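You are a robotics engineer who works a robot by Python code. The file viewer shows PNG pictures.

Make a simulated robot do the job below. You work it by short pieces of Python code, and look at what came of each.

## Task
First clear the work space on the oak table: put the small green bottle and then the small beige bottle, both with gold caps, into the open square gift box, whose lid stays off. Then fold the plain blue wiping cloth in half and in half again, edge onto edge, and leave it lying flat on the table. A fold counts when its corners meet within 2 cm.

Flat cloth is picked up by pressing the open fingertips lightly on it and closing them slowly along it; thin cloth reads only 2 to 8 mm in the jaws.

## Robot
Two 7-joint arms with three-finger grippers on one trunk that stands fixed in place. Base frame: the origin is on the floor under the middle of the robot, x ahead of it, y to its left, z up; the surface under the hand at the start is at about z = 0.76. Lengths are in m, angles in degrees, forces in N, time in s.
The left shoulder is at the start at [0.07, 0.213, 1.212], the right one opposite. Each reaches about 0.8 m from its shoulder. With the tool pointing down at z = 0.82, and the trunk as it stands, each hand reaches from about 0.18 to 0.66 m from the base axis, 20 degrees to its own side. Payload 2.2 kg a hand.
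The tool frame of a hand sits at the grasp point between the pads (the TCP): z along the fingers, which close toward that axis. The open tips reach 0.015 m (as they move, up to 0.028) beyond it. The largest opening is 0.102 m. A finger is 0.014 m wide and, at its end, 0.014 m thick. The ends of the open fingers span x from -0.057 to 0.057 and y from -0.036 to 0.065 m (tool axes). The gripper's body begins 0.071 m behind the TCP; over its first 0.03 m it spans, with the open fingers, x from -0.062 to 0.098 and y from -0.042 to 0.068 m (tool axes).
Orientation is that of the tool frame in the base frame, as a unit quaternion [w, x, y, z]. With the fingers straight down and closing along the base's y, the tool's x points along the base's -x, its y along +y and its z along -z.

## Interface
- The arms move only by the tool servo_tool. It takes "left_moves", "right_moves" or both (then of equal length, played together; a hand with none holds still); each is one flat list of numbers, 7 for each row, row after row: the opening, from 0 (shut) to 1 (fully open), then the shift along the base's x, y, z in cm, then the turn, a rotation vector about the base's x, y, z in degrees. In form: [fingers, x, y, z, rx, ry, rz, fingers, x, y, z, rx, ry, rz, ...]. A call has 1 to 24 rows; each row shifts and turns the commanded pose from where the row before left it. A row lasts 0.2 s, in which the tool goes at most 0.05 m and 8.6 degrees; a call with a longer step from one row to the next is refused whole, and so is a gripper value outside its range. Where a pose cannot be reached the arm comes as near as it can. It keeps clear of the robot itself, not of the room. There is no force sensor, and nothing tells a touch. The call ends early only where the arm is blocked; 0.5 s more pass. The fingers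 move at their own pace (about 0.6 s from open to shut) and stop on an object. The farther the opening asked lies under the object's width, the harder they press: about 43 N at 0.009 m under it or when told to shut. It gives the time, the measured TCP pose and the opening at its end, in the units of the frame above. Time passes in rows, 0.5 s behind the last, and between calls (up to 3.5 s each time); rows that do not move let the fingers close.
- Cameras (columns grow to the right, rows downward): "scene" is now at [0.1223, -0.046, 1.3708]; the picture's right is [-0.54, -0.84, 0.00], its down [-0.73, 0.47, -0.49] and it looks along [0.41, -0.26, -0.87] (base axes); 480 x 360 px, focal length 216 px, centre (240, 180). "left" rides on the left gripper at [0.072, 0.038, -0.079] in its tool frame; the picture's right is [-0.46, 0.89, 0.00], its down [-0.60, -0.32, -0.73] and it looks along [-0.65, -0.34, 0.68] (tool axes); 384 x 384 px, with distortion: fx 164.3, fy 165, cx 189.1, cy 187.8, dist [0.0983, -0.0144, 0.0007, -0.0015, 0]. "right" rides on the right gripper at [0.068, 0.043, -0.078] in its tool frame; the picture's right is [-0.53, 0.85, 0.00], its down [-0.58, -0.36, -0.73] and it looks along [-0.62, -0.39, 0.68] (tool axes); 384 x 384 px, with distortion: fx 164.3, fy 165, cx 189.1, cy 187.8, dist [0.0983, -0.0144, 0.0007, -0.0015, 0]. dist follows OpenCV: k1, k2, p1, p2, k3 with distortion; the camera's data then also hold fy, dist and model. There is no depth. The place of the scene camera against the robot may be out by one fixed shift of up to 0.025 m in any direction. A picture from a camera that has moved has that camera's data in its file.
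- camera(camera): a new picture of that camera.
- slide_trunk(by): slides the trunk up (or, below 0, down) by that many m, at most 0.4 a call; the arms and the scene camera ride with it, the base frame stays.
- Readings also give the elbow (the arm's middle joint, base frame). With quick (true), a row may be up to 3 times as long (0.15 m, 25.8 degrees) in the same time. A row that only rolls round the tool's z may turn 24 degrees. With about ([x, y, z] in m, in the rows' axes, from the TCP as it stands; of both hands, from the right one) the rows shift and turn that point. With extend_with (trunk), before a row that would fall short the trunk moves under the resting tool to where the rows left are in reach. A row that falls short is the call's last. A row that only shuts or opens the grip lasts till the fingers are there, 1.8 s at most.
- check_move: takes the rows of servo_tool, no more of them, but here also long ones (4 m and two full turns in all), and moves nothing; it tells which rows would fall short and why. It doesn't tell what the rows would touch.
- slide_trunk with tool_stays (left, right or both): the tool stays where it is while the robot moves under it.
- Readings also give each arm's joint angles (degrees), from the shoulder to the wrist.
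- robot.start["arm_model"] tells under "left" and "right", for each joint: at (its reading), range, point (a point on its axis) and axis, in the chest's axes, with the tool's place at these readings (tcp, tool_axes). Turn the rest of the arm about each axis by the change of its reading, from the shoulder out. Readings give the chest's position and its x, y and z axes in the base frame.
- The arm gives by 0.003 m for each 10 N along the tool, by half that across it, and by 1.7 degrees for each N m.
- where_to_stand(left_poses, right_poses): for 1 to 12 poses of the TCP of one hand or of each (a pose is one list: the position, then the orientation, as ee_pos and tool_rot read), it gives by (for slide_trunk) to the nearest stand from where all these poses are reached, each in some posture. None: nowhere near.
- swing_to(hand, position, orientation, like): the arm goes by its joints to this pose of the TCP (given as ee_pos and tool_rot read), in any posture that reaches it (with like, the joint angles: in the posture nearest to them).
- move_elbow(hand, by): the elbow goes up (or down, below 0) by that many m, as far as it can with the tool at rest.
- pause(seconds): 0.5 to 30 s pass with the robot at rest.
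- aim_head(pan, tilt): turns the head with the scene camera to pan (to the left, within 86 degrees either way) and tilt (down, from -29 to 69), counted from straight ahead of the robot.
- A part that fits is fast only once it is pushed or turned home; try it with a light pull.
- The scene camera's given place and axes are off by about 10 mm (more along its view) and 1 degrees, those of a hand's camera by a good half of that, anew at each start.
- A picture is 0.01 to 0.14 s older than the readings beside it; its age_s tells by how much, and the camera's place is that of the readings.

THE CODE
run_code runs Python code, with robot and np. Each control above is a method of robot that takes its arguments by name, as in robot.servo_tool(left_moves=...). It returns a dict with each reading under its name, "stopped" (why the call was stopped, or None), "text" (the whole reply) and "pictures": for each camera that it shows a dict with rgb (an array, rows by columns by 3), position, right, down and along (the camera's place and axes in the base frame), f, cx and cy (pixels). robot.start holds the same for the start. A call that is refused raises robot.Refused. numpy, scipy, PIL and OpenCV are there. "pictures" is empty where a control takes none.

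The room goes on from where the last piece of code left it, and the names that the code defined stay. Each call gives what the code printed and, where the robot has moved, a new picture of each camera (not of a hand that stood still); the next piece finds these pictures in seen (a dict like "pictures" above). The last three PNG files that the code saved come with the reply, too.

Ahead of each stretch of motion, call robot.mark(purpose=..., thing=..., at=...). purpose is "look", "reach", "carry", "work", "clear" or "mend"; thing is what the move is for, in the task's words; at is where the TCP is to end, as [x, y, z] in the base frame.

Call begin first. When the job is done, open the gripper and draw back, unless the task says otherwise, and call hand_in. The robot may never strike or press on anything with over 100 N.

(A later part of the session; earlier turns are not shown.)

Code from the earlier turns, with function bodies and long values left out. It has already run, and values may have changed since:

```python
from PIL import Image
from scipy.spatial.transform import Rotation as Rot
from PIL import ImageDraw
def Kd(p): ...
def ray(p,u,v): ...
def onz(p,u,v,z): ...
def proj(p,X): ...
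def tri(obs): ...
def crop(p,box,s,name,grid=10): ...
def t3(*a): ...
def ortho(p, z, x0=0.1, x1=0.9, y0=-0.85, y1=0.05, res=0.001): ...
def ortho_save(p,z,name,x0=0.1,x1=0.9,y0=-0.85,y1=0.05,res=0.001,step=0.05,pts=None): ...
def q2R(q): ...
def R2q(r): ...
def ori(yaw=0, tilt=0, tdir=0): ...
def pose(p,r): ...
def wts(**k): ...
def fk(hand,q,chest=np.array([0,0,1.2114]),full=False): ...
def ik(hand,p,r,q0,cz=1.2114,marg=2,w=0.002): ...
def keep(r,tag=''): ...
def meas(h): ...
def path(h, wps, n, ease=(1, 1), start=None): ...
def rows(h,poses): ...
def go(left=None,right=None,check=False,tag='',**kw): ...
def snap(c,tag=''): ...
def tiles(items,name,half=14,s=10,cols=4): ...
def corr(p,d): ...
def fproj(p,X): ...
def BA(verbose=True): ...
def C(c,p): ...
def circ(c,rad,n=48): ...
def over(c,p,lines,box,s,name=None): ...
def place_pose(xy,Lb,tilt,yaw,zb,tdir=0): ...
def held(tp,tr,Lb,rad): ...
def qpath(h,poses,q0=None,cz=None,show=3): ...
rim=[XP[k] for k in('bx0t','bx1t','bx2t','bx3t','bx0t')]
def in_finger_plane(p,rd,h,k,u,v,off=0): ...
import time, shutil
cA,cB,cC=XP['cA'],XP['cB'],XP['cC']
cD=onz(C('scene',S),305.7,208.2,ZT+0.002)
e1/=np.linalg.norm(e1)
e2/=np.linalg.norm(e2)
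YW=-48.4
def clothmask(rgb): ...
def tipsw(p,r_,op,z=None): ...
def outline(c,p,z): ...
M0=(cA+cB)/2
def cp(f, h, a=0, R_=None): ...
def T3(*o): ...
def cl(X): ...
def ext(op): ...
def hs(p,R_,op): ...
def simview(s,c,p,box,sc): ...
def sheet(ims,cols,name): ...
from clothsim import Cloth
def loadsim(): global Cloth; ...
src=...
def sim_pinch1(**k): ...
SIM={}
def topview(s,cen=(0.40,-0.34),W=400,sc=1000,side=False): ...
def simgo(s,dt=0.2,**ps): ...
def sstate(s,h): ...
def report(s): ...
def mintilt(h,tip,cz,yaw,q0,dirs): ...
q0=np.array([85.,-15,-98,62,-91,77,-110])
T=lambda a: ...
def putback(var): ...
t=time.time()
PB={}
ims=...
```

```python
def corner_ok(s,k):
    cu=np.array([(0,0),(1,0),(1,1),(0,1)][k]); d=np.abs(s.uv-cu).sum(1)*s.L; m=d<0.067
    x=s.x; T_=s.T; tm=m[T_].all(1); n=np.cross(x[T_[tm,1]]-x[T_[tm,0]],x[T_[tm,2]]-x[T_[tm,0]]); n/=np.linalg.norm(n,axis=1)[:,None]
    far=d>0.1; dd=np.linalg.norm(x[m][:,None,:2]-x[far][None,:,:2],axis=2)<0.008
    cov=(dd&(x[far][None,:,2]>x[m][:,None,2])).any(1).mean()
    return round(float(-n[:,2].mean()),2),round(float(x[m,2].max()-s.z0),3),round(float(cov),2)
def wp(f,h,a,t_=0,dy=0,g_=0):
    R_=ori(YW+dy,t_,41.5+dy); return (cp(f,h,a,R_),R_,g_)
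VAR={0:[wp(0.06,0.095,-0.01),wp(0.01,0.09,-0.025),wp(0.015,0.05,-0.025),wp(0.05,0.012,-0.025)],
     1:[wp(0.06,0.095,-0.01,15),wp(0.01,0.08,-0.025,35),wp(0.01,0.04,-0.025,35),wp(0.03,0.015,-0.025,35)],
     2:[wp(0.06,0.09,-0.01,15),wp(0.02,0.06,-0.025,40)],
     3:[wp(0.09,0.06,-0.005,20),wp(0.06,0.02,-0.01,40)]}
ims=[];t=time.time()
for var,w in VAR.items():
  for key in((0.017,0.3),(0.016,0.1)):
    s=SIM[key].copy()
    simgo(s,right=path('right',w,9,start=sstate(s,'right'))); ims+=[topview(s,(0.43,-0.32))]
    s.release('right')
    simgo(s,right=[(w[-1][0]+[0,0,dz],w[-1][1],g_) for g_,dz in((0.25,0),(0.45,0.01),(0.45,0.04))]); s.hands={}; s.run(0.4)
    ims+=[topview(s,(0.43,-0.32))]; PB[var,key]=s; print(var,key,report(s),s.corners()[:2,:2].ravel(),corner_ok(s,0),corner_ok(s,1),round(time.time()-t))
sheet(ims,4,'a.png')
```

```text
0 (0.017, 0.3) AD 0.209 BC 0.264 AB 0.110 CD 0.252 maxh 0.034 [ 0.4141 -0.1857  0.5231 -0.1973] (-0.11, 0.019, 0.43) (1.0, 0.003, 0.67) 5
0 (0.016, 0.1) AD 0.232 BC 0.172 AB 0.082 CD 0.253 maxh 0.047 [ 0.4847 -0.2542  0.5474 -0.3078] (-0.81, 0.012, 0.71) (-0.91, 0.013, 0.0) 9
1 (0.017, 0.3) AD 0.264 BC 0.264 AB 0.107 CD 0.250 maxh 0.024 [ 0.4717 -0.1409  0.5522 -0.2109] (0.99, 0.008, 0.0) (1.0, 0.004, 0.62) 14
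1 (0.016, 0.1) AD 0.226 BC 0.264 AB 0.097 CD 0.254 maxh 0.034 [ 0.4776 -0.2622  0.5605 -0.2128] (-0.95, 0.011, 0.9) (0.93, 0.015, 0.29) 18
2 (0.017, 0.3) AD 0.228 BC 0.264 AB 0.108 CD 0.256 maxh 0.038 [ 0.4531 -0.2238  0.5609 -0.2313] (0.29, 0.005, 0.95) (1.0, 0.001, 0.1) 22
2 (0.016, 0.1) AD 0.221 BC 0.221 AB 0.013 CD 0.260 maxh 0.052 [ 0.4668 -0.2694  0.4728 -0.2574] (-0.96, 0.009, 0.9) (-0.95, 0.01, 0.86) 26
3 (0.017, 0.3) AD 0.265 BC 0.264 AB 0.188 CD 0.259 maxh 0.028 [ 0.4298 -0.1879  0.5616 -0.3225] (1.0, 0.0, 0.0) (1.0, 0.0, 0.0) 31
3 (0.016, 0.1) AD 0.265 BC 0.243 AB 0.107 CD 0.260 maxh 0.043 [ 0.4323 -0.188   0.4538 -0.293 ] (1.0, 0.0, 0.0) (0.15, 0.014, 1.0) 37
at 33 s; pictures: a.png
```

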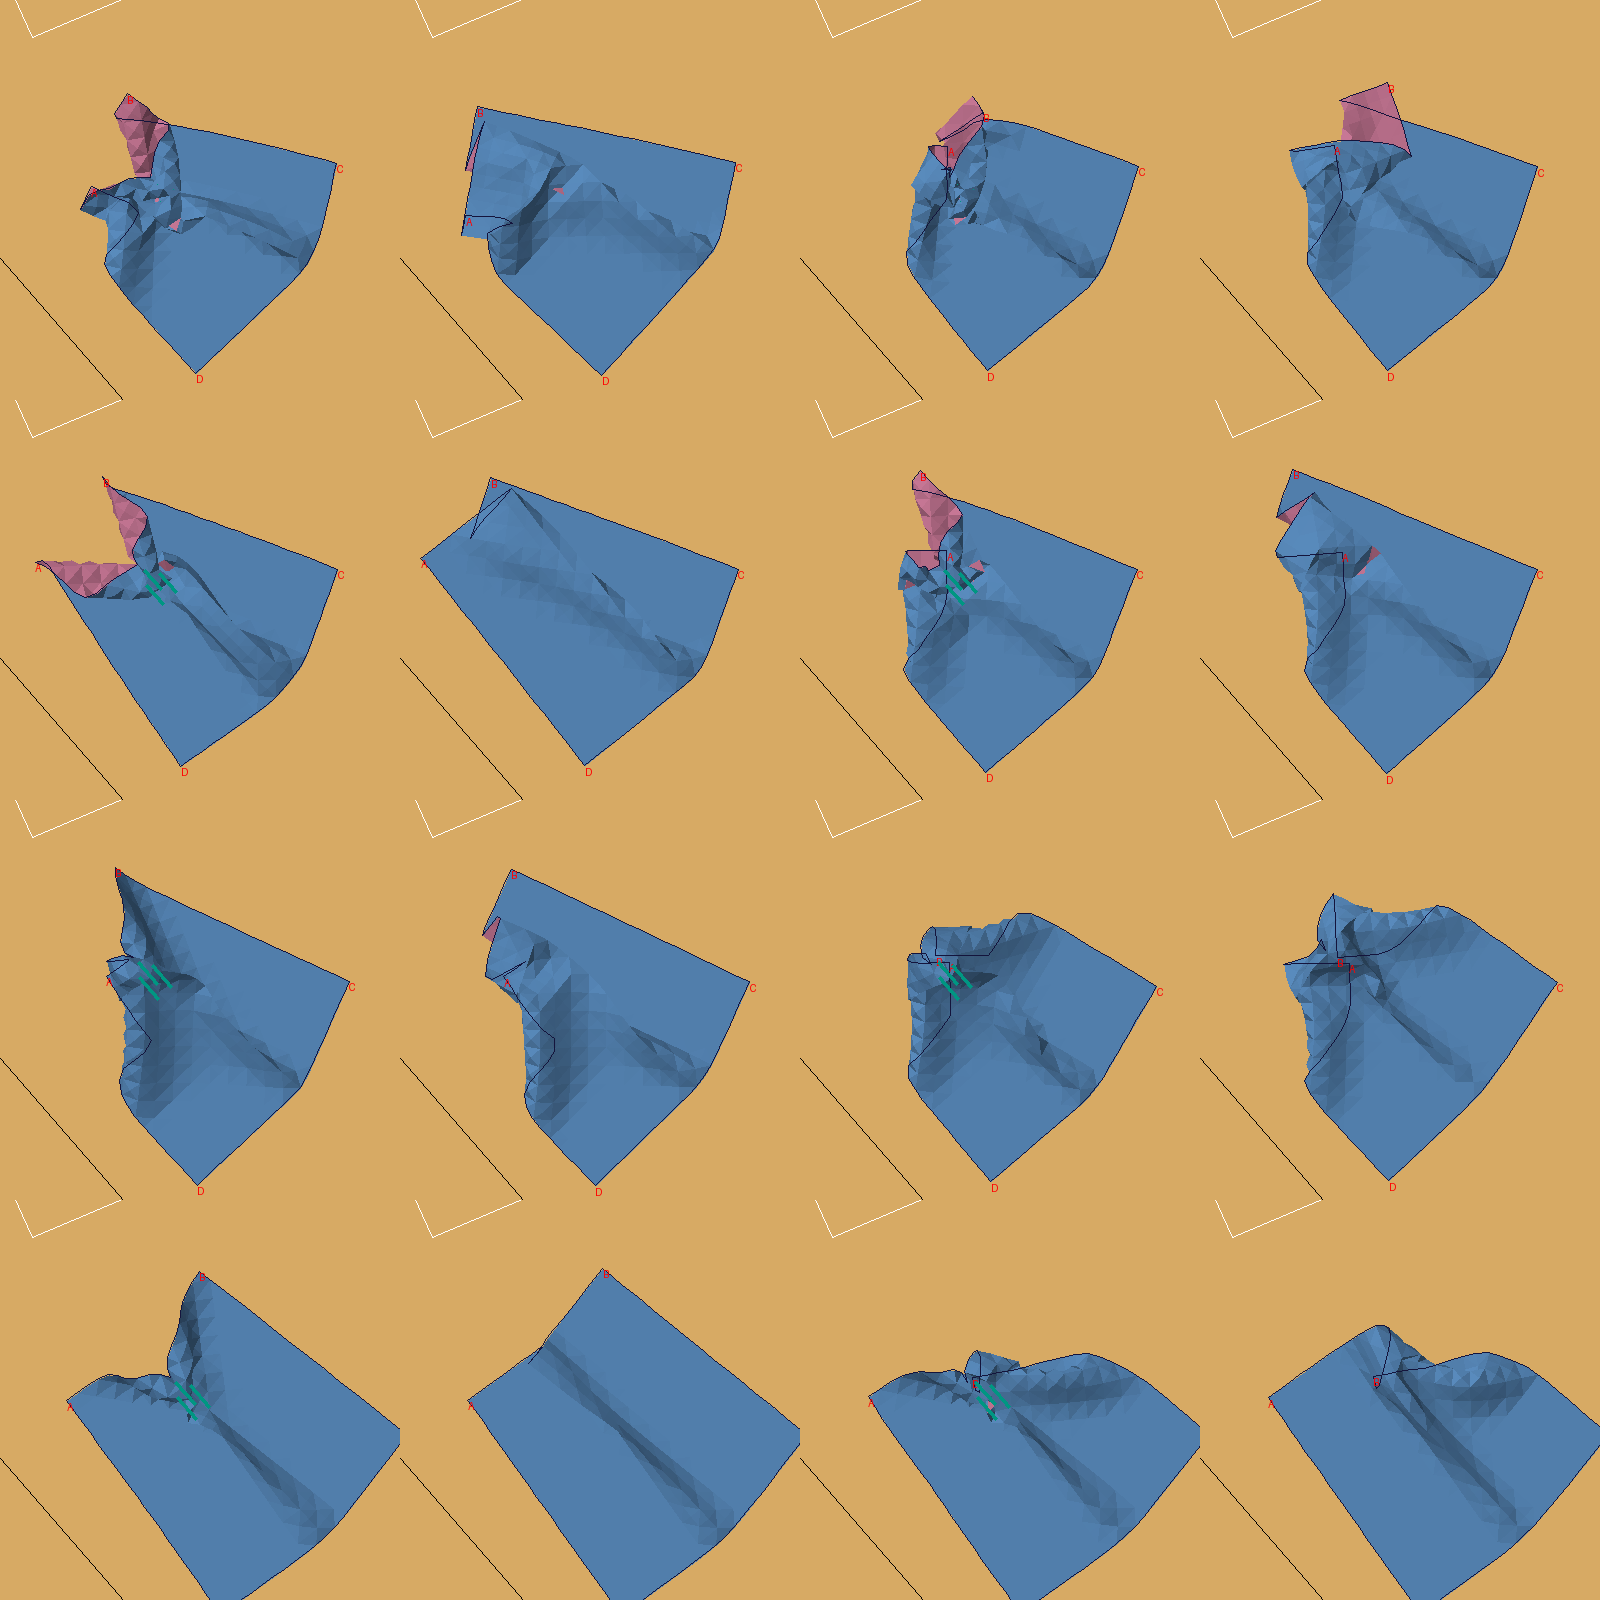

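```python
SIM[0.015,0.6]=sim_pinch1(c=0.015,ksh=0.45,N=21,seed=1)[1]
SIM[0.019,0.2]=sim_pinch1(c=0.019,ksh=0.2,N=21,seed=2)[1]
KEYS=[(0.017,0.3),(0.016,0.1),(0.015,0.6),(0.019,0.2)]
for k in KEYS: print(k,cl(SIM[k].corners())[:2].ravel())
VAR={0:[wp(0.115,0.07,0,25),wp(0.10,0.035,0,35),wp(0.075,0.012,0,30),wp(0.05,0.008,-0.005,20)],
     1:[wp(0.11,0.05,0,0),wp(0.09,0.015,0,0),wp(0.05,0.004,-0.005,0)],
     2:[wp(0.115,0.07,0,25),wp(0.10,0.035,0,35),wp(0.075,0.012,0,30),wp(0.05,0.008,-0.005,20),wp(0.01,0.008,-0.015,20)]}
ims=[];t=time.time()
for var,w in VAR.items():
  for key in KEYS:
    s=SIM[key].copy()
    simgo(s,right=path('right',w,9 if var<2 else 11,start=sstate(s,'right')))
    s.release('right')
    simgo(s,right=[(w[-1][0]+[0,0,dz],w[-1][1],g_) for g_,dz in((0.25,0),(0.45,0.01),(0.45,0.04))]); s.hands={}; s.run(0.4)
    ims+=[topview(s,(0.43,-0.34))]; PB[var,key]=s; print(var,key,report(s),s.corners()[:2,:2].ravel(),corner_ok(s,0),corner_ok(s,1),round(time.time()-t))
sheet(ims,4,'a.png')
```

```text
(0.017, 0.3) [-0.0517  0.0305  0.0194  0.0267  0.0352  0.0106]
(0.016, 0.1) [-0.003   0.0424  0.0006  0.0052  0.0402  0.0051]
(0.015, 0.6) [-0.0501  0.0334  0.0172  0.0384  0.0419  0.0093]
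(0.019, 0.2) [-0.0333  0.0268  0.0146  0.0302  0.0321  0.0121]
0 (0.017, 0.3) AD 0.264 BC 0.264 AB 0.209 CD 0.254 maxh 0.026 [ 0.4205 -0.1799  0.5679 -0.3274] (1.0, 0.0, 0.0) (1.0, 0.0, 0.0) 8
0 (0.016, 0.1) AD 0.262 BC 0.264 AB 0.152 CD 0.260 maxh 0.031 [ 0.4528 -0.2254  0.5666 -0.3256] (1.0, 0.0, 0.33) (1.0, 0.0, 0.0) 15
0 (0.015, 0.6) AD 0.264 BC 0.264 AB 0.217 CD 0.255 maxh 0.027 [ 0.4192 -0.1791  0.5706 -0.3344] (1.0, 0.0, 0.0) (1.0, 0.0, 0.0) 23
0 (0.019, 0.2) AD 0.265 BC 0.265 AB 0.212 CD 0.261 maxh 0.030 [ 0.4172 -0.1793  0.5671 -0.3298] (1.0, 0.0, 0.0) (1.0, 0.0, 0.0) 30
1 (0.017, 0.3) AD 0.264 BC 0.264 AB 0.209 CD 0.257 maxh 0.027 [ 0.4257 -0.1839  0.5692 -0.3355] (1.0, 0.0, 0.0) (1.0, 0.0, 0.0) 38
1 (0.016, 0.1) AD 0.266 BC 0.260 AB 0.121 CD 0.259 maxh 0.036 [ 0.4549 -0.215   0.5366 -0.3039] (1.0, 0.0, 0.24) (0.81, 0.036, 0.0) 45
1 (0.015, 0.6) AD 0.264 BC 0.264 AB 0.206 CD 0.255 maxh 0.016 [ 0.4276 -0.1851  0.5693 -0.3351] (1.0, 0.0, 0.0) (1.0, 0.0, 0.0) 51
1 (0.019, 0.2) AD 0.264 BC 0.264 AB 0.261 CD 0.260 maxh 0.000 [ 0.3994 -0.1681  0.5822 -0.3539] (1.0, 0.0, 0.0) (1.0, 0.0, 0.0) 57
2 (0.017, 0.3) AD 0.264 BC 0.264 AB 0.218 CD 0.249 maxh 0.028 [ 0.4304 -0.1475  0.5945 -0.2918] (1.0, 0.0, 0.0) (1.0, 0.0, 0.0) 64
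2 (0.016, 0.1) AD 0.265 BC 0.264 AB 0.219 CD 0.261 maxh 0.025 [ 0.4343 -0.1446  0.5956 -0.2922] (1.0, 0.0, 0.0) (1.0, 0.0, 0.0) 70
2 (0.015, 0.6) AD 0.264 BC 0.264 AB 0.224 CD 0.244 maxh 0.025 [ 0.4297 -0.1469  0.5963 -0.297 ] (1.0, 0.0, 0.0) (1.0, 0.0, 0.0) 76
2 (0.019, 0.2) AD 0.263 BC 0.265 AB 0.153 CD 0.263 maxh 0.039 [ 0.4781 -0.1976  0.5975 -0.2926] (1.0, 0.0, 0.33) (1.0, 0.0, 0.0) 82
at 33 s; pictures: a.png
```

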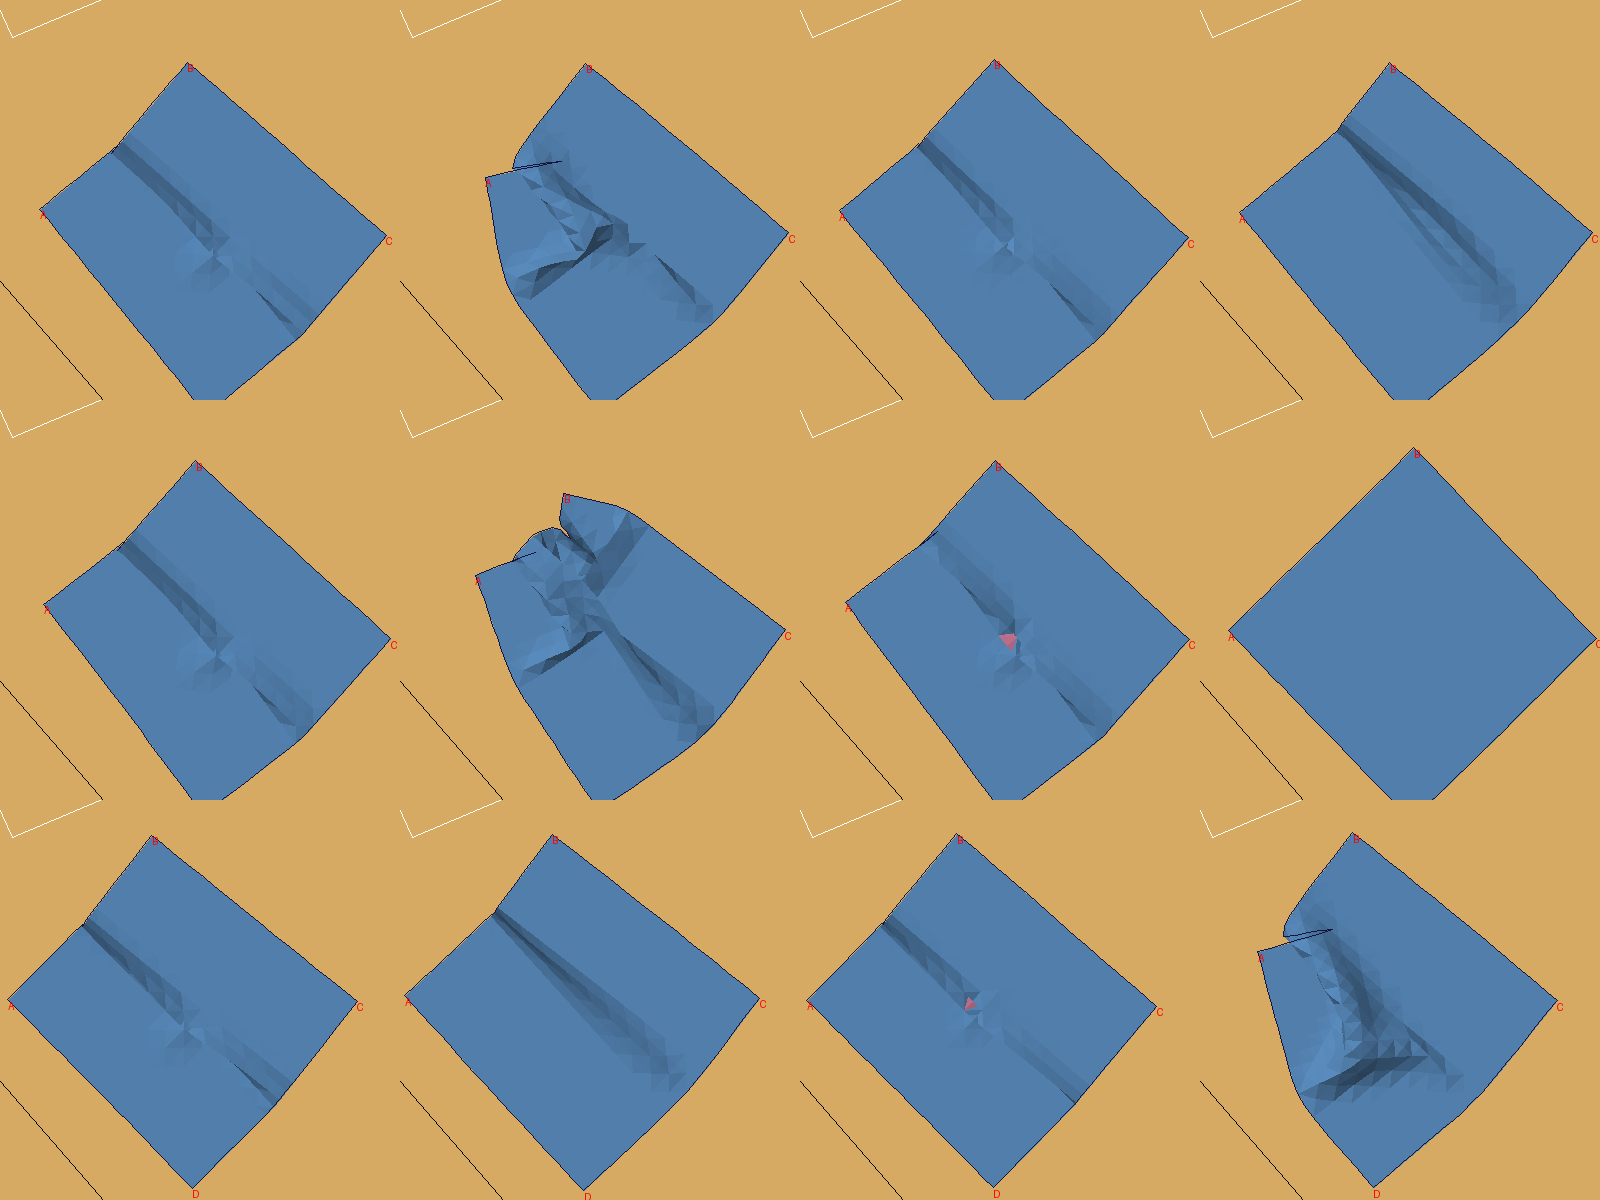

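```python
w=[wp(0.115,0.07,0,22),wp(0.10,0.035,0,32),wp(0.075,0.014,0,30)]
robot.mark(purpose='mend',thing='blue wiping cloth',at=list(w[-1][0]))
pr=path('right',w,8); go(right=pr,check=True)
r=go(right=pr,tag='putback1'); R15=snap('right'); S15=snap('scene'); r15=r
crop(R15,(0,0,384,300),3,'a.png',grid=20); crop(S15,(200,100,330,220),8,'b.png')
```

```text
right_moves 8 max step 2.8 6.29
every row is in reach
right pos [ 0.4266 -0.3268  0.7991] err mm [0.3 1.  0.2] rot err [-0.  -0.1  0.1] open 0.0059 q [45.6, 76.8, -84.1, 104.2, -101.9, 27.4, -105.6]
stopped None t 35.4 chest [0.0002, 0.0005, 1.2113]
at 35 s; pictures: scene, right, a.png, b.png
```

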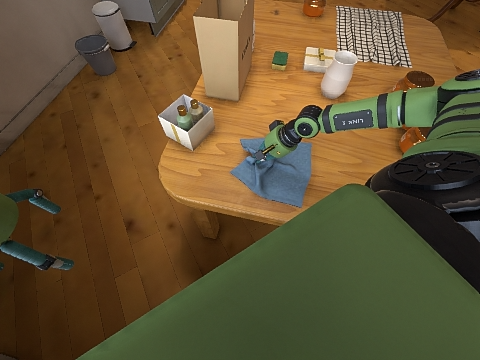

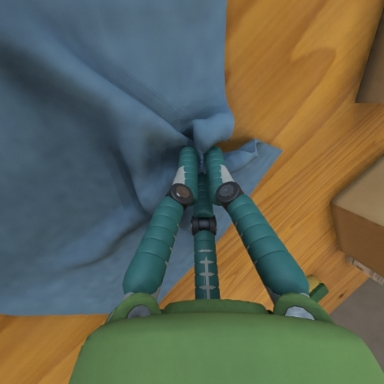

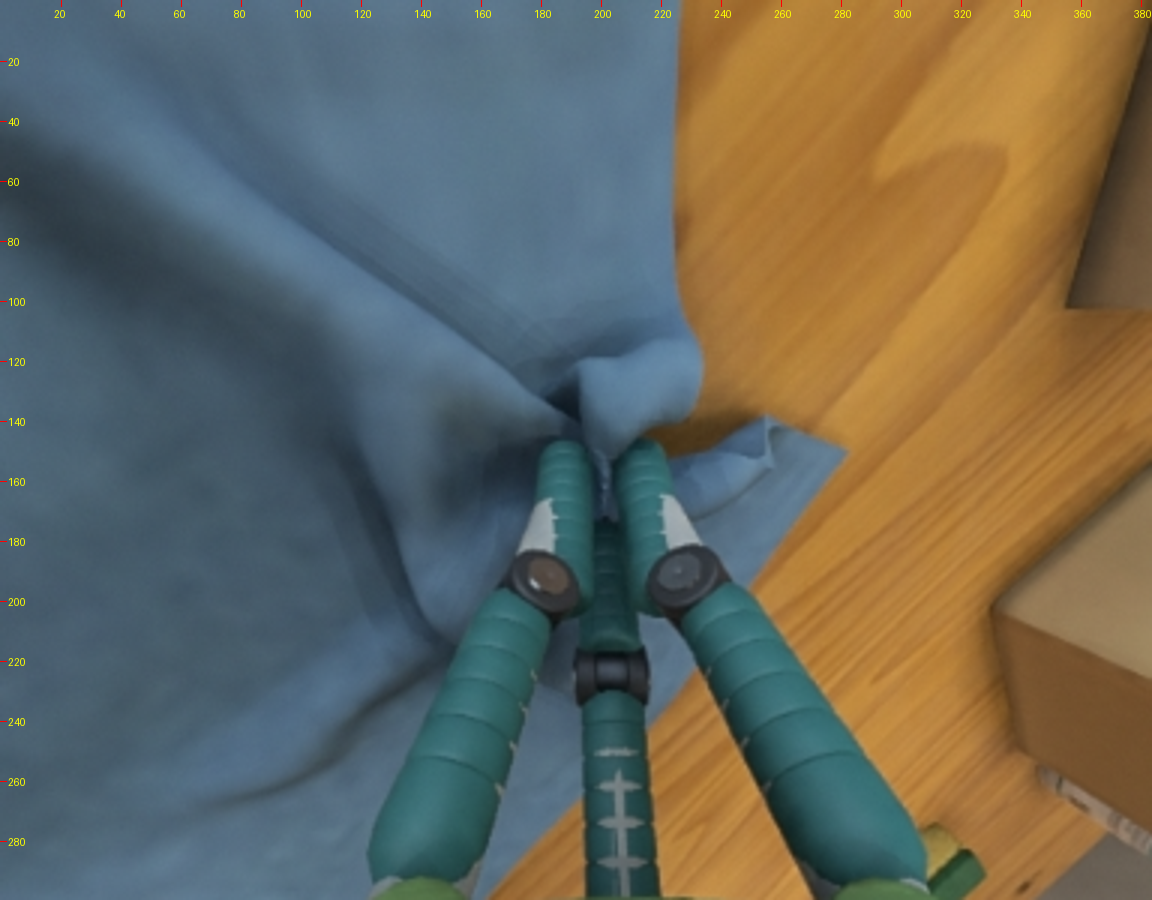

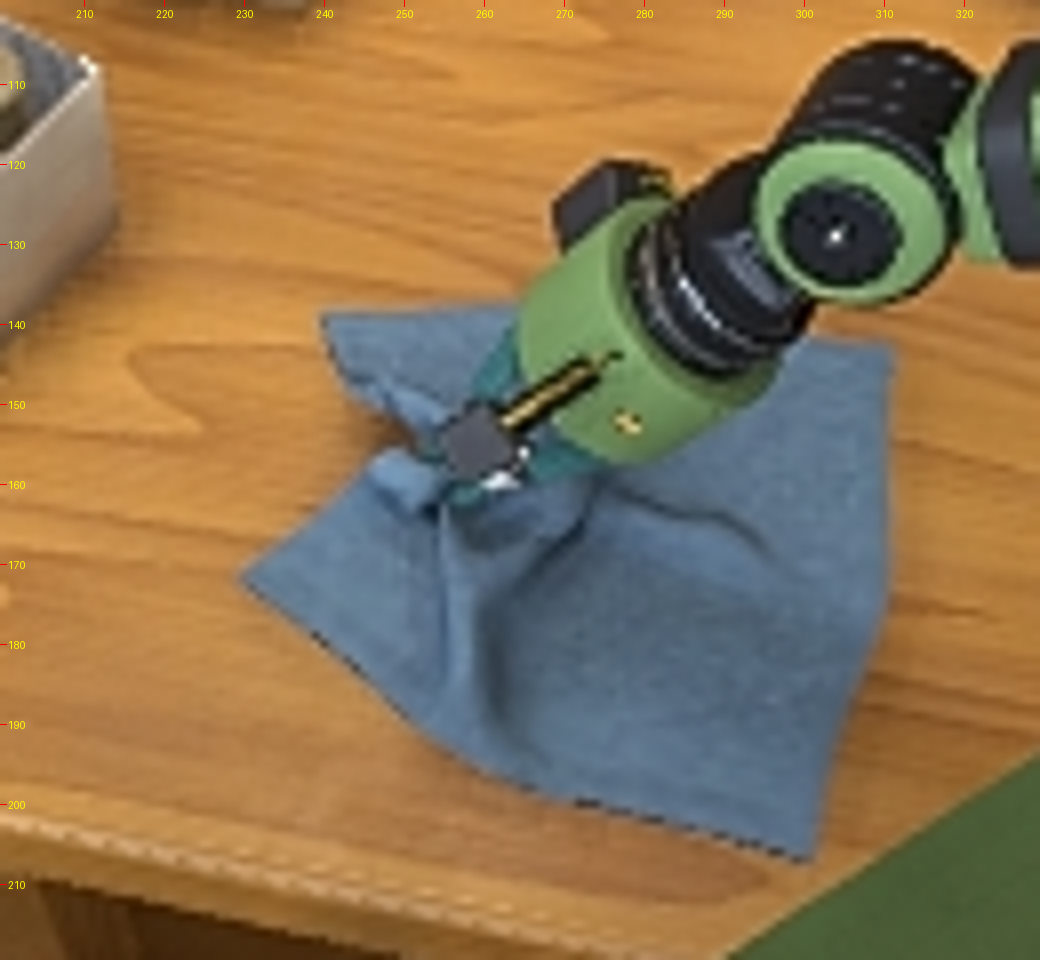

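```python
w=[wp(0.05,0.009,-0.006,22),wp(0.005,0.009,-0.022,16)]
robot.mark(purpose='mend',thing='blue wiping cloth',at=list(w[-1][0]))
pr=path('right',w,7)
r=go(right=pr,tag='putback2'); R16=snap('right'); S16=snap('scene'); r16=r
crop(R16,(0,0,384,300),3,'a.png',grid=20); crop(S16,(185,100,315,220),8,'b.png')
```

```text
right pos [ 0.4679 -0.2603  0.7968] err mm [-0.5  0.8  0.3] rot err [ 0.1 -0.   0.1] open 0.0059 q [56.2, 59.0, -85.8, 98.9, -112.6, 52.5, -87.9]
stopped None t 37.3 chest [0.0002, 0.0006, 1.2118]
at 37 s; pictures: scene, right, a.png, b.png
```

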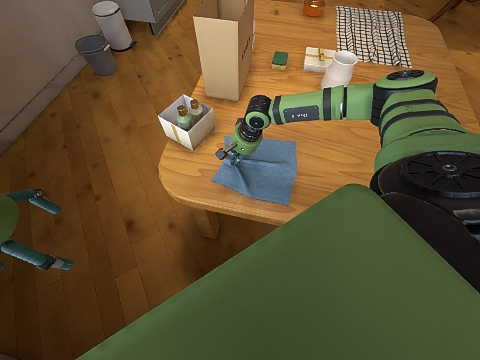

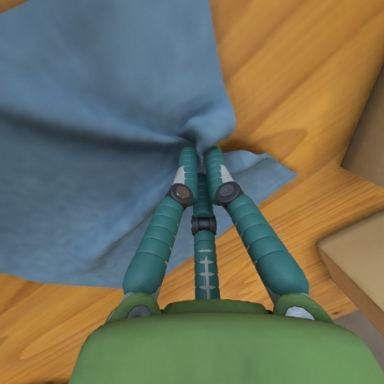

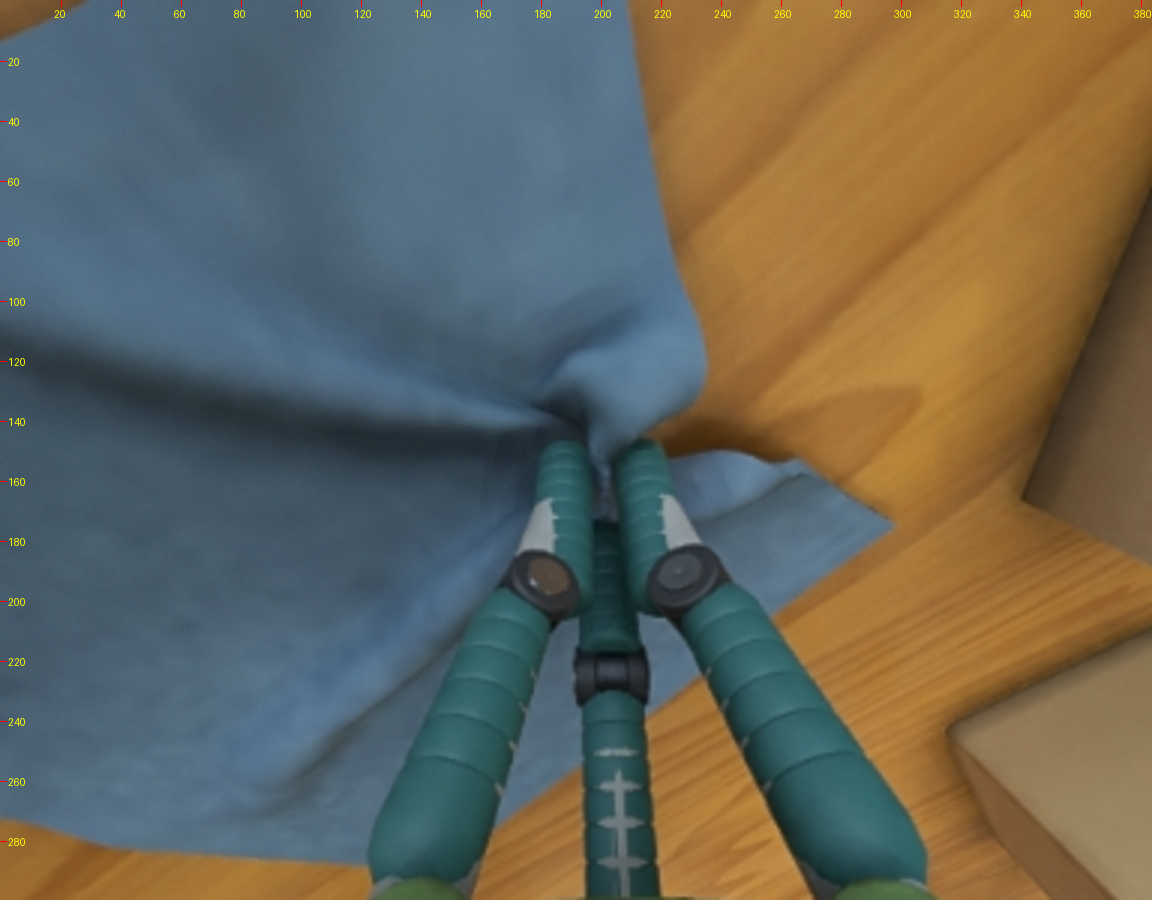

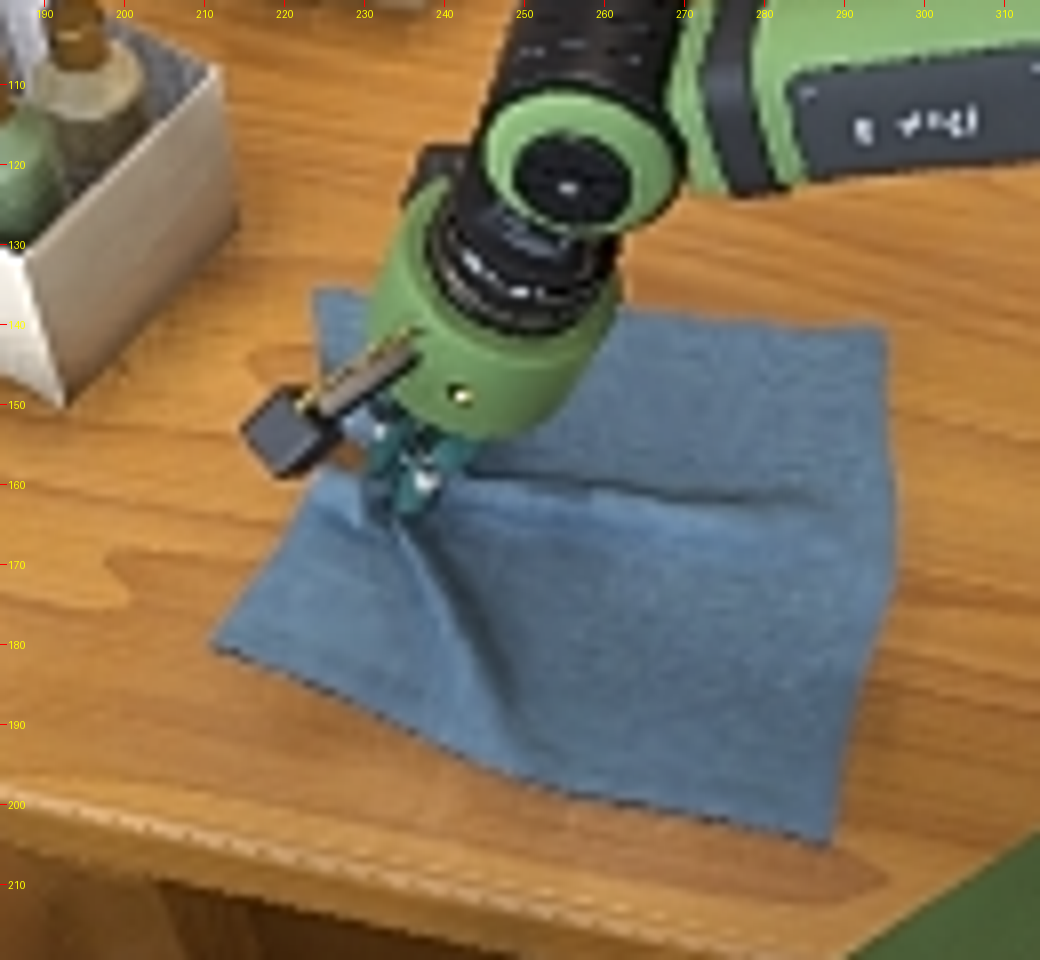

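```python
ZC0=0.760
cur=np.array([onz(C('scene',S16),u,v,ZC0) for u,v in((211,180),(223.5,135.7),(295,140.3),(288.3,205))]); print(cur)
def az(v): return np.degrees(np.arctan2(v[1],v[0]))
def uv_(a): return np.array([np.cos(np.radians(a)),np.sin(np.radians(a)),0])
def tipose(tip,R_,g_): return (np.array(tip)-R_.apply([0,0,0.028]),R_,g_)
def spinch(s,**hd):
    # hd: hand -> (tip centre, rotation, opening, fingers)
    for h,(tip,R_,op,fg) in hd.items():
        s.hands[h]=hs(tipose(tip,R_,0)[0],R_,op); s.attach(h,fingers=fg,zt=0.02)
    for a in(0.05,0.15,0.35,0.65,1):
        s.run(0.15,**{h:hs(tipose(tip,R_,0)[0],R_,op+(0.0064-op)*a) for h,(tip,R_,op,fg) in hd.items()})
def matpt(s,u,v):
    i=np.argmin(np.linalg.norm(s.uv*s.L-[u,v],axis=1)); return s.x[i]
def fold1(s,cfg,dyaw,ins_f,ins_a=0.036,op=0.04,tl=18,tr=0,hend=0.012,drag=0.10):
    s=s.copy(); s.hands={}; s.att={}; A_,B_,C_,D_=s.corners()
    dA=matpt(s,0.04,0.04)-A_; dA[2]=0; dA/=np.linalg.norm(dA); dB=matpt(s,0.22,0.04)-B_; dB[2]=0; dB/=np.linalg.norm(dB)
    dc={1:0.040,2:0.035}[cfg]; off={1:0,2:180}[cfg]
    yl=az(dA)+off-90; yr=az(dB)+off-90
    tA=A_+dA*dc; tB=B_+dB*dc; tA[2]=tB[2]=0.7615
    spinch(s,left=(tA,ori(yl),op,(0,1,2)),right=(tB,ori(yr),op,(0,1,2)))
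    a=C_-D_; a[2]=0; a/=np.linalg.norm(a); f=np.array([a[1],-a[0],0]); O=(C_+D_)/2; O[2]=0.7615   # O: middle of the free edge
    W=0.13-ins_a
    def P(sg,ff,h): return O+a*sg*W+f*ff+[0,0,h]
    L0=0.26-0.044
    def wps(sg,y0,tl_,td):
        out=[]
        for ff,h,k,kt in[(-L0,0.025,0,0.1),(-L0-0.015,0.09,0.15,0.3),(-drag-0.135,0.10,0.3,0.4)]:
            R_=ori(y0-sg*dyaw*k,tl_*kt,td); out.append(tipose(P(sg,ff,h),R_,0))
        return out
    simgo(s,left=path('left',wps(-1,yl,tl,-85),7,start=sstate(s,'left')),right=path('right',wps(1,yr,tr,41),7,start=sstate(s,'right')))
    s.run(0.2); s1=s.copy()
    A_,B_,C_,D_=s.corners(); a=C_-D_; a[2]=0; a/=np.linalg.norm(a); f=np.array([a[1],-a[0],0]); O=(C_+D_)/2; O[2]=0.7615
    def wps2(sg,y0,tl_,td):
        out=[]
        for ff,h,k,kt in[(-0.13,0.085,0.7,0.7),(-0.075,0.055,0.95,0.95),(-ins_f,hend,1,1)]:
            R_=ori(y0-sg*dyaw*k,tl_*kt,td); out.append(tipose(P(sg,ff,h),R_,0))
        return out
    wl,wr=wps2(-1,yl,tl,-85),wps2(1,yr,tr,41)
    simgo(s,left=path('left',wl,8,start=sstate(s,'left')),right=path('right',wr,8,start=sstate(s,'right'))); s2=s.copy()
    s.release('left'); s.release('right')
    rl=lambda w:[(w[0]+[0,0,dz],w[1],g_) for g_,dz in((0.25,0.003),(0.4,0.015),(0.4,0.05))]
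    simgo(s,left=rl(wl[-1]),right=rl(wr[-1])); s.hands={}; s.run(0.5)
    c=s.corners(); info='A-D (a,f) %s  B-C %s'%(np.array([(c[0]-c[3])@a,(c[0]-c[3])@f]).round(3),np.array([(c[1]-c[2])@a,(c[1]-c[2])@f]).round(3))
    return s1,s2,s,info,O
ims=[];t=time.time();F1={}
for cfg in(1,2):
    for dy in(0,45,90):
        s1,s2,s,info,O=fold1(PB[2,(0.016,0.1)],cfg,dy,0.045); F1[cfg,dy]=s
        ims+=[topview(s2,(0.44,-0.31)),topview(s,(0.44,-0.31))]; print(cfg,dy,report(s),info,O,round(time.time()-t))
sheet(ims,4,'a.png')
```

```text
[[ 0.4478 -0.1485  0.76  ]
 [ 0.5873 -0.2766  0.76  ]
 [ 0.4301 -0.4866  0.76  ]
 [ 0.2435 -0.3086  0.76  ]]
1 0 AD 0.072 BC 0.063 AB 0.219 CD 0.259 maxh 0.019 A-D (a,f) [ 0.021 -0.069]  B-C [-0.019 -0.06 ] [ 0.3734 -0.3655  0.7615] 9
1 45 AD 0.080 BC 0.079 AB 0.261 CD 0.259 maxh 0.006 A-D (a,f) [ 0.002 -0.08 ]  B-C [ 0.003 -0.079] [ 0.3737 -0.3645  0.7615] 18
1 90 AD 0.031 BC 0.049 AB 0.260 CD 0.259 maxh 0.013 A-D (a,f) [ 0.008 -0.03 ]  B-C [ 0.009 -0.048] [ 0.3759 -0.3634  0.7615] 30
2 0 AD 0.053 BC 0.048 AB 0.257 CD 0.259 maxh 0.028 A-D (a,f) [ 0.001 -0.053]  B-C [-0.001 -0.047] [ 0.3714 -0.3668  0.7615] 40
2 45 AD 0.059 BC 0.061 AB 0.226 CD 0.260 maxh 0.031 A-D (a,f) [ 0.009 -0.05 ]  B-C [-0.024 -0.052] [ 0.3693 -0.3683  0.7615] 49
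2 90 AD 0.054 BC 0.035 AB 0.233 CD 0.259 maxh 0.030 A-D (a,f) [ 0.002 -0.053]  B-C [-0.033  0.01 ] [ 0.3713 -0.3651  0.7615] 58
at 37 s; pictures: a.png
```

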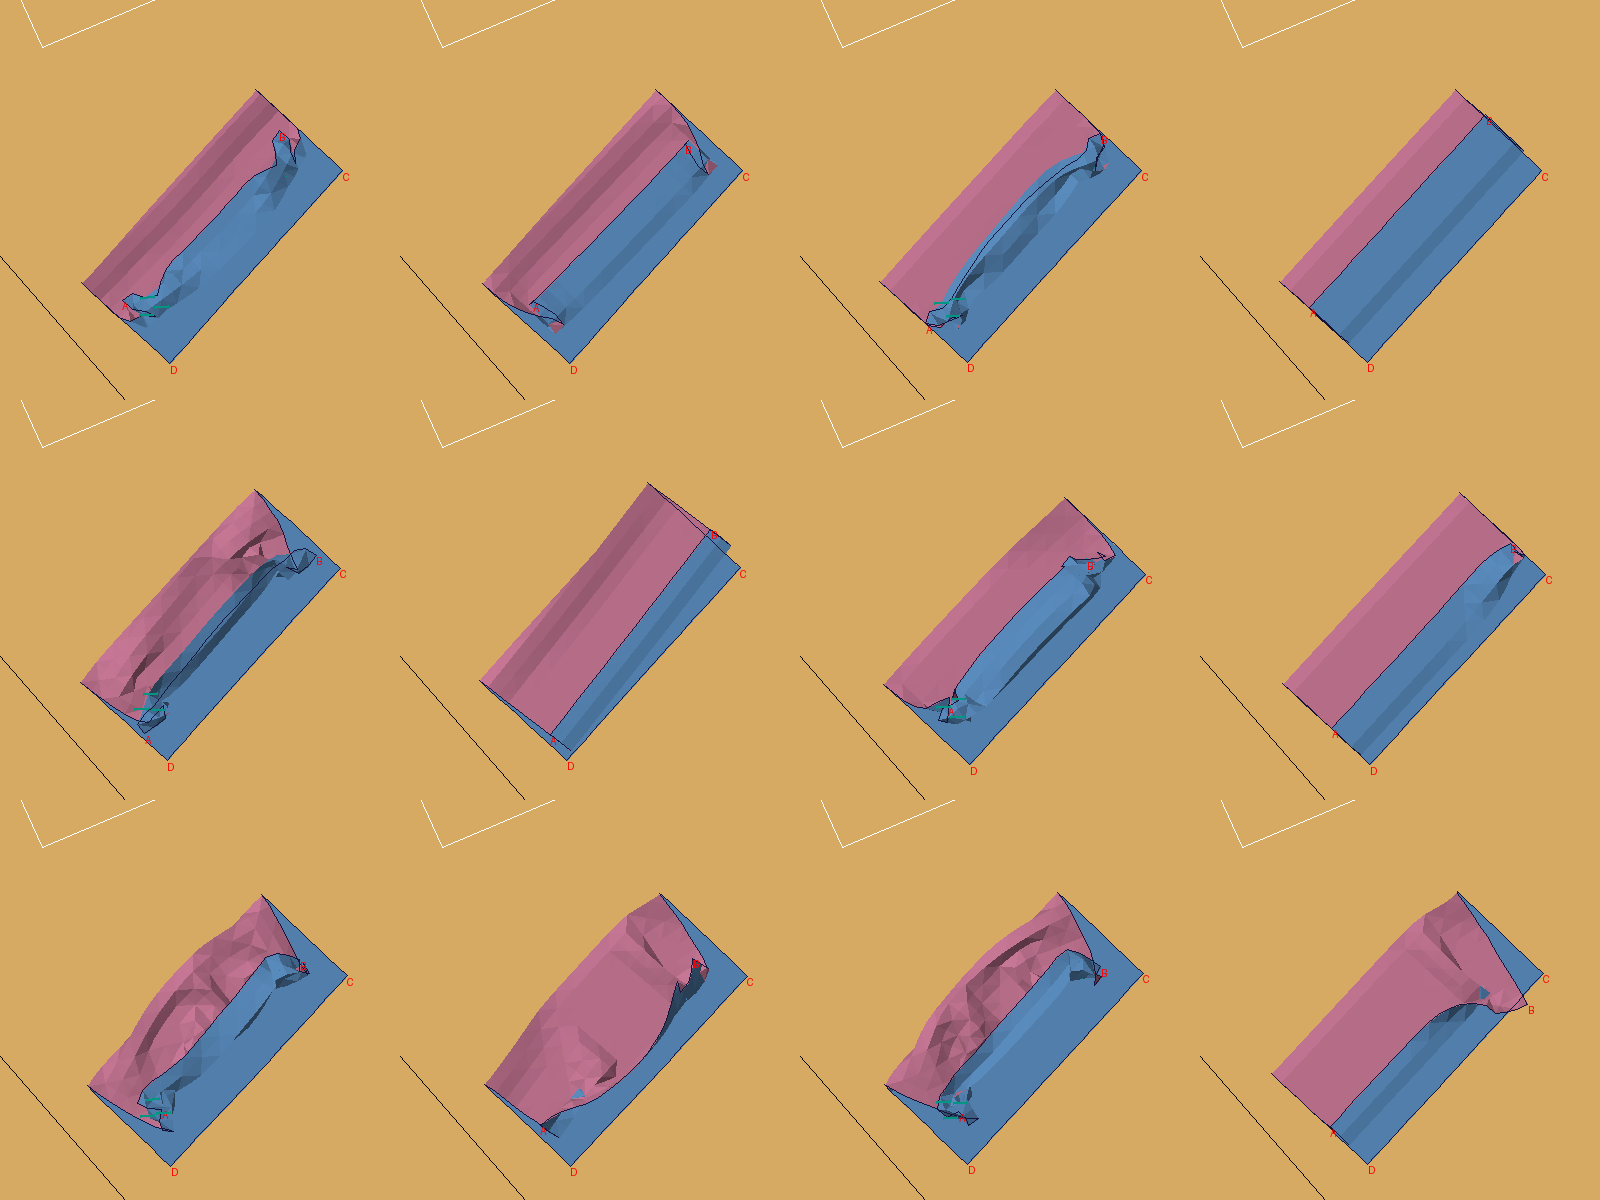

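```python
src=src.replace("s.Q0=((a.T@a","s.D2=sp.vstack([a,b]).tocsr();s.D2T=s.D2.T.tocsr();s.lin=0;s.Q0=((a.T@a")
src=src.replace("            f[:,2]-=s.m*9.81\n","""            f[:,2]-=s.m*9.81
            if getattr(s,'lin',0):
                d=s.D2@x
                if it%4==0:
                    th=2*np.arcsin(np.clip(np.sqrt(dot(d,d))/(2*s.h),1e-4,0.9999));fac=(np.minimum(th/np.sin(th),10)-1)[:,None]*(s.rho*9.81*s.c**3/s.h**2)
                f-=s.D2T@(d*fac)
""")
loadsim()
def fresh(base,c,ksh,lin,seed=0):
    s=Cloth([cA,cB,cC,cD],0.760,N=21,c=c,ksh=ksh,seed=seed); s.lin=lin; s.x=base.x.copy(); return s
def frame(s):
    A_,B_,C_,D_=s.corners(); a=C_-D_; a[2]=0; a/=np.linalg.norm(a); O=(C_+D_)/2; O[2]=0.7615; return O,a,np.array([a[1],-a[0],0])
def relse(s,ends,dirs=None):
    for h in ends: s.release(h)
    simgo(s,**{h:[(w[0]+[0,0,dz]+(dirs[h]*dz if dirs else 0),w[1],g_) for g_,dz in((0.25,0.003),(0.4,0.015),(0.4,0.05))] for h,w in ends.items()}); s.hands={}; s.run(0.5)
def err1(s):
    O,a,f=frame(s); c=s.corners(); return 'A-D %s B-C %s maxh %.3f'%(np.array([(c[0]-c[3])@a,(c[0]-c[3])@f]).round(3),np.array([(c[1]-c[2])@a,(c[1]-c[2])@f]).round(3),s.x[:,2].max()-s.z0)
def two(s,n,wl,wr): simgo(s,left=path('left',wl,n,start=sstate(s,'left')),right=path('right',wr,n,start=sstate(s,'right')))
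def hdir(v): v=np.array(v,float).copy(); v[2]=0; return v/np.linalg.norm(v)
def fold1_side(s,dyaw,ins_f,ins_a=0.036,op=0.04,tl=18,tr=30,hend=0.012,inset=0.008):
    s=s.copy(); s.hands={}; s.att={}; A_,B_,C_,D_=s.corners(); rr=op/2+0.007
    hd={};y0={}
    for h,cn,ua,uf in(('left',A_,hdir(matpt(s,0.052,0)-A_),hdir(matpt(s,0,0.052)-A_)),('right',B_,hdir(matpt(s,0.208,0)-B_),hdir(matpt(s,0.26,0.052)-B_))):
        t_=cn+ua*(0.006+0.866*rr)+uf*(inset-0.5*rr); t_[2]=0.7615; y0[h]=az(-uf)-90; hd[h]=(t_,ori(y0[h]),op,(1,2))
    spinch(s,**hd); W=0.13-ins_a; L0=0.26-0.012
    def mk(sg,h,tl_,td,lst):
        O,a,f=frame(s); return [tipose(O+a*sg*W+f*ff+[0,0,hh],ori(y0[h]-sg*dyaw*k,tl_*kt,td),0) for ff,hh,k,kt in lst]
    l=[(-L0,0.025,0,0.1),(-L0,0.09,0.1,0.3),(-0.225,0.125,0.3,0.4)]
    two(s,7,mk(-1,'left',tl,-85,l),mk(1,'right',tr,41,l)); s.run(0.2)
    l=[(-0.125,0.11,0.7,0.7),(-0.05,0.07,0.95,0.95),(-ins_f,hend,1,1)]
    wl,wr=mk(-1,'left',tl,-85,l),mk(1,'right',tr,41,l); two(s,9,wl,wr); s2=s.copy(); f=frame(s)[2]
    relse(s,{'left':wl[-1],'right':wr[-1]},{'left':f*0.5,'right':f*0.5}); return s2,s
def fold1_S(s,cfg,ins_f=0.028,ins_a=0.036,op=0.04,hend=0.008):
    s=s.copy(); s.hands={}; s.att={}; A_,B_,C_,D_=s.corners()
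    dA=hdir(matpt(s,0.04,0.04)-A_); dB=hdir(matpt(s,0.22,0.04)-B_)
    dc={1:0.040,2:0.035}[cfg]; off={1:0,2:180}[cfg]; y0={'left':az(dA)+off-90,'right':az(dB)+off-90}
    tA=A_+dA*dc; tB=B_+dB*dc; tA[2]=tB[2]=0.7615
    spinch(s,left=(tA,ori(y0['left']),op,(0,1,2)),right=(tB,ori(y0['right']),op,(0,1,2)))
    W=0.13-ins_a; O=M0+e2*-0.045+e1*-0.012; a,f=e1,e2
    def mk(sg,h,lst): return [tipose(O+a*sg*W+f*ff+[0,0,hh],ori(y0[h],tl*(sg<0),-85),0) for ff,hh,tl in lst]
    l=[(0.03,0.03,0),(0.01,0.12,0),(-0.005,0.235,0)]; two(s,9,mk(-1,'left',l),mk(1,'right',l)); s.run(0.6)
    l=[(0.02,0.20,0),(0.08,0.14,8),(0.15,0.075,18)]; two(s,9,mk(-1,'left',l),mk(1,'right',l)); s1=s.copy()
    O,a,f=frame(s)
    l=[(0.11,0.085,12),(0.06,0.05,5),(ins_f,hend,0)]; wl,wr=mk(-1,'left',l),mk(1,'right',l); two(s,7,wl,wr); s2=s.copy()
    relse(s,{'left':wl[-1],'right':wr[-1]}); return s1,s2,s
ims=[];t=time.time()
for lin in(0,1):
    b0=fresh(PB[2,(0.016,0.1)],0.015,0.15,lin)
    for dy in(0,60):
        s2,s=fold1_side(b0,dy,0.012); ims+=[topview(s2,(0.44,-0.31)),topview(s,(0.44,-0.31))]; print('side',lin,dy,err1(s),round(time.time()-t))
    for cfg in(1,2):
        s1,s2,s=fold1_S(b0,cfg); F1['S',lin,cfg]=s; ims+=[topview(s2,(0.44,-0.31)),topview(s,(0.44,-0.31))]; print('S',lin,cfg,err1(s),round(time.time()-t))
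sheet(ims,4,'a.png')
```

```text
side 0 0 A-D [ 0.    -0.027] B-C [ 0.002 -0.024] maxh 0.007 11
side 0 60 A-D [ 0.002 -0.027] B-C [ 0.003 -0.026] maxh 0.006 26
S 0 1 A-D [-0.     0.001] B-C [ 0.001 -0.003] maxh 0.009 50
S 0 2 A-D [0.001 0.001] B-C [-0.019  0.037] maxh 0.026 75
side 1 0 A-D [-0.005  0.05 ] B-C [-0.004  0.063] maxh 0.013 92
side 1 60 A-D [-0.003  0.057] B-C [-0.001  0.066] maxh 0.014 110
S 1 1 A-D [ 0.    -0.006] B-C [ 0.002 -0.011] maxh 0.013 136
S 1 2 A-D [-0.003  0.011] B-C [-0.023  0.042] maxh 0.024 157
at 37 s; pictures: a.png
```

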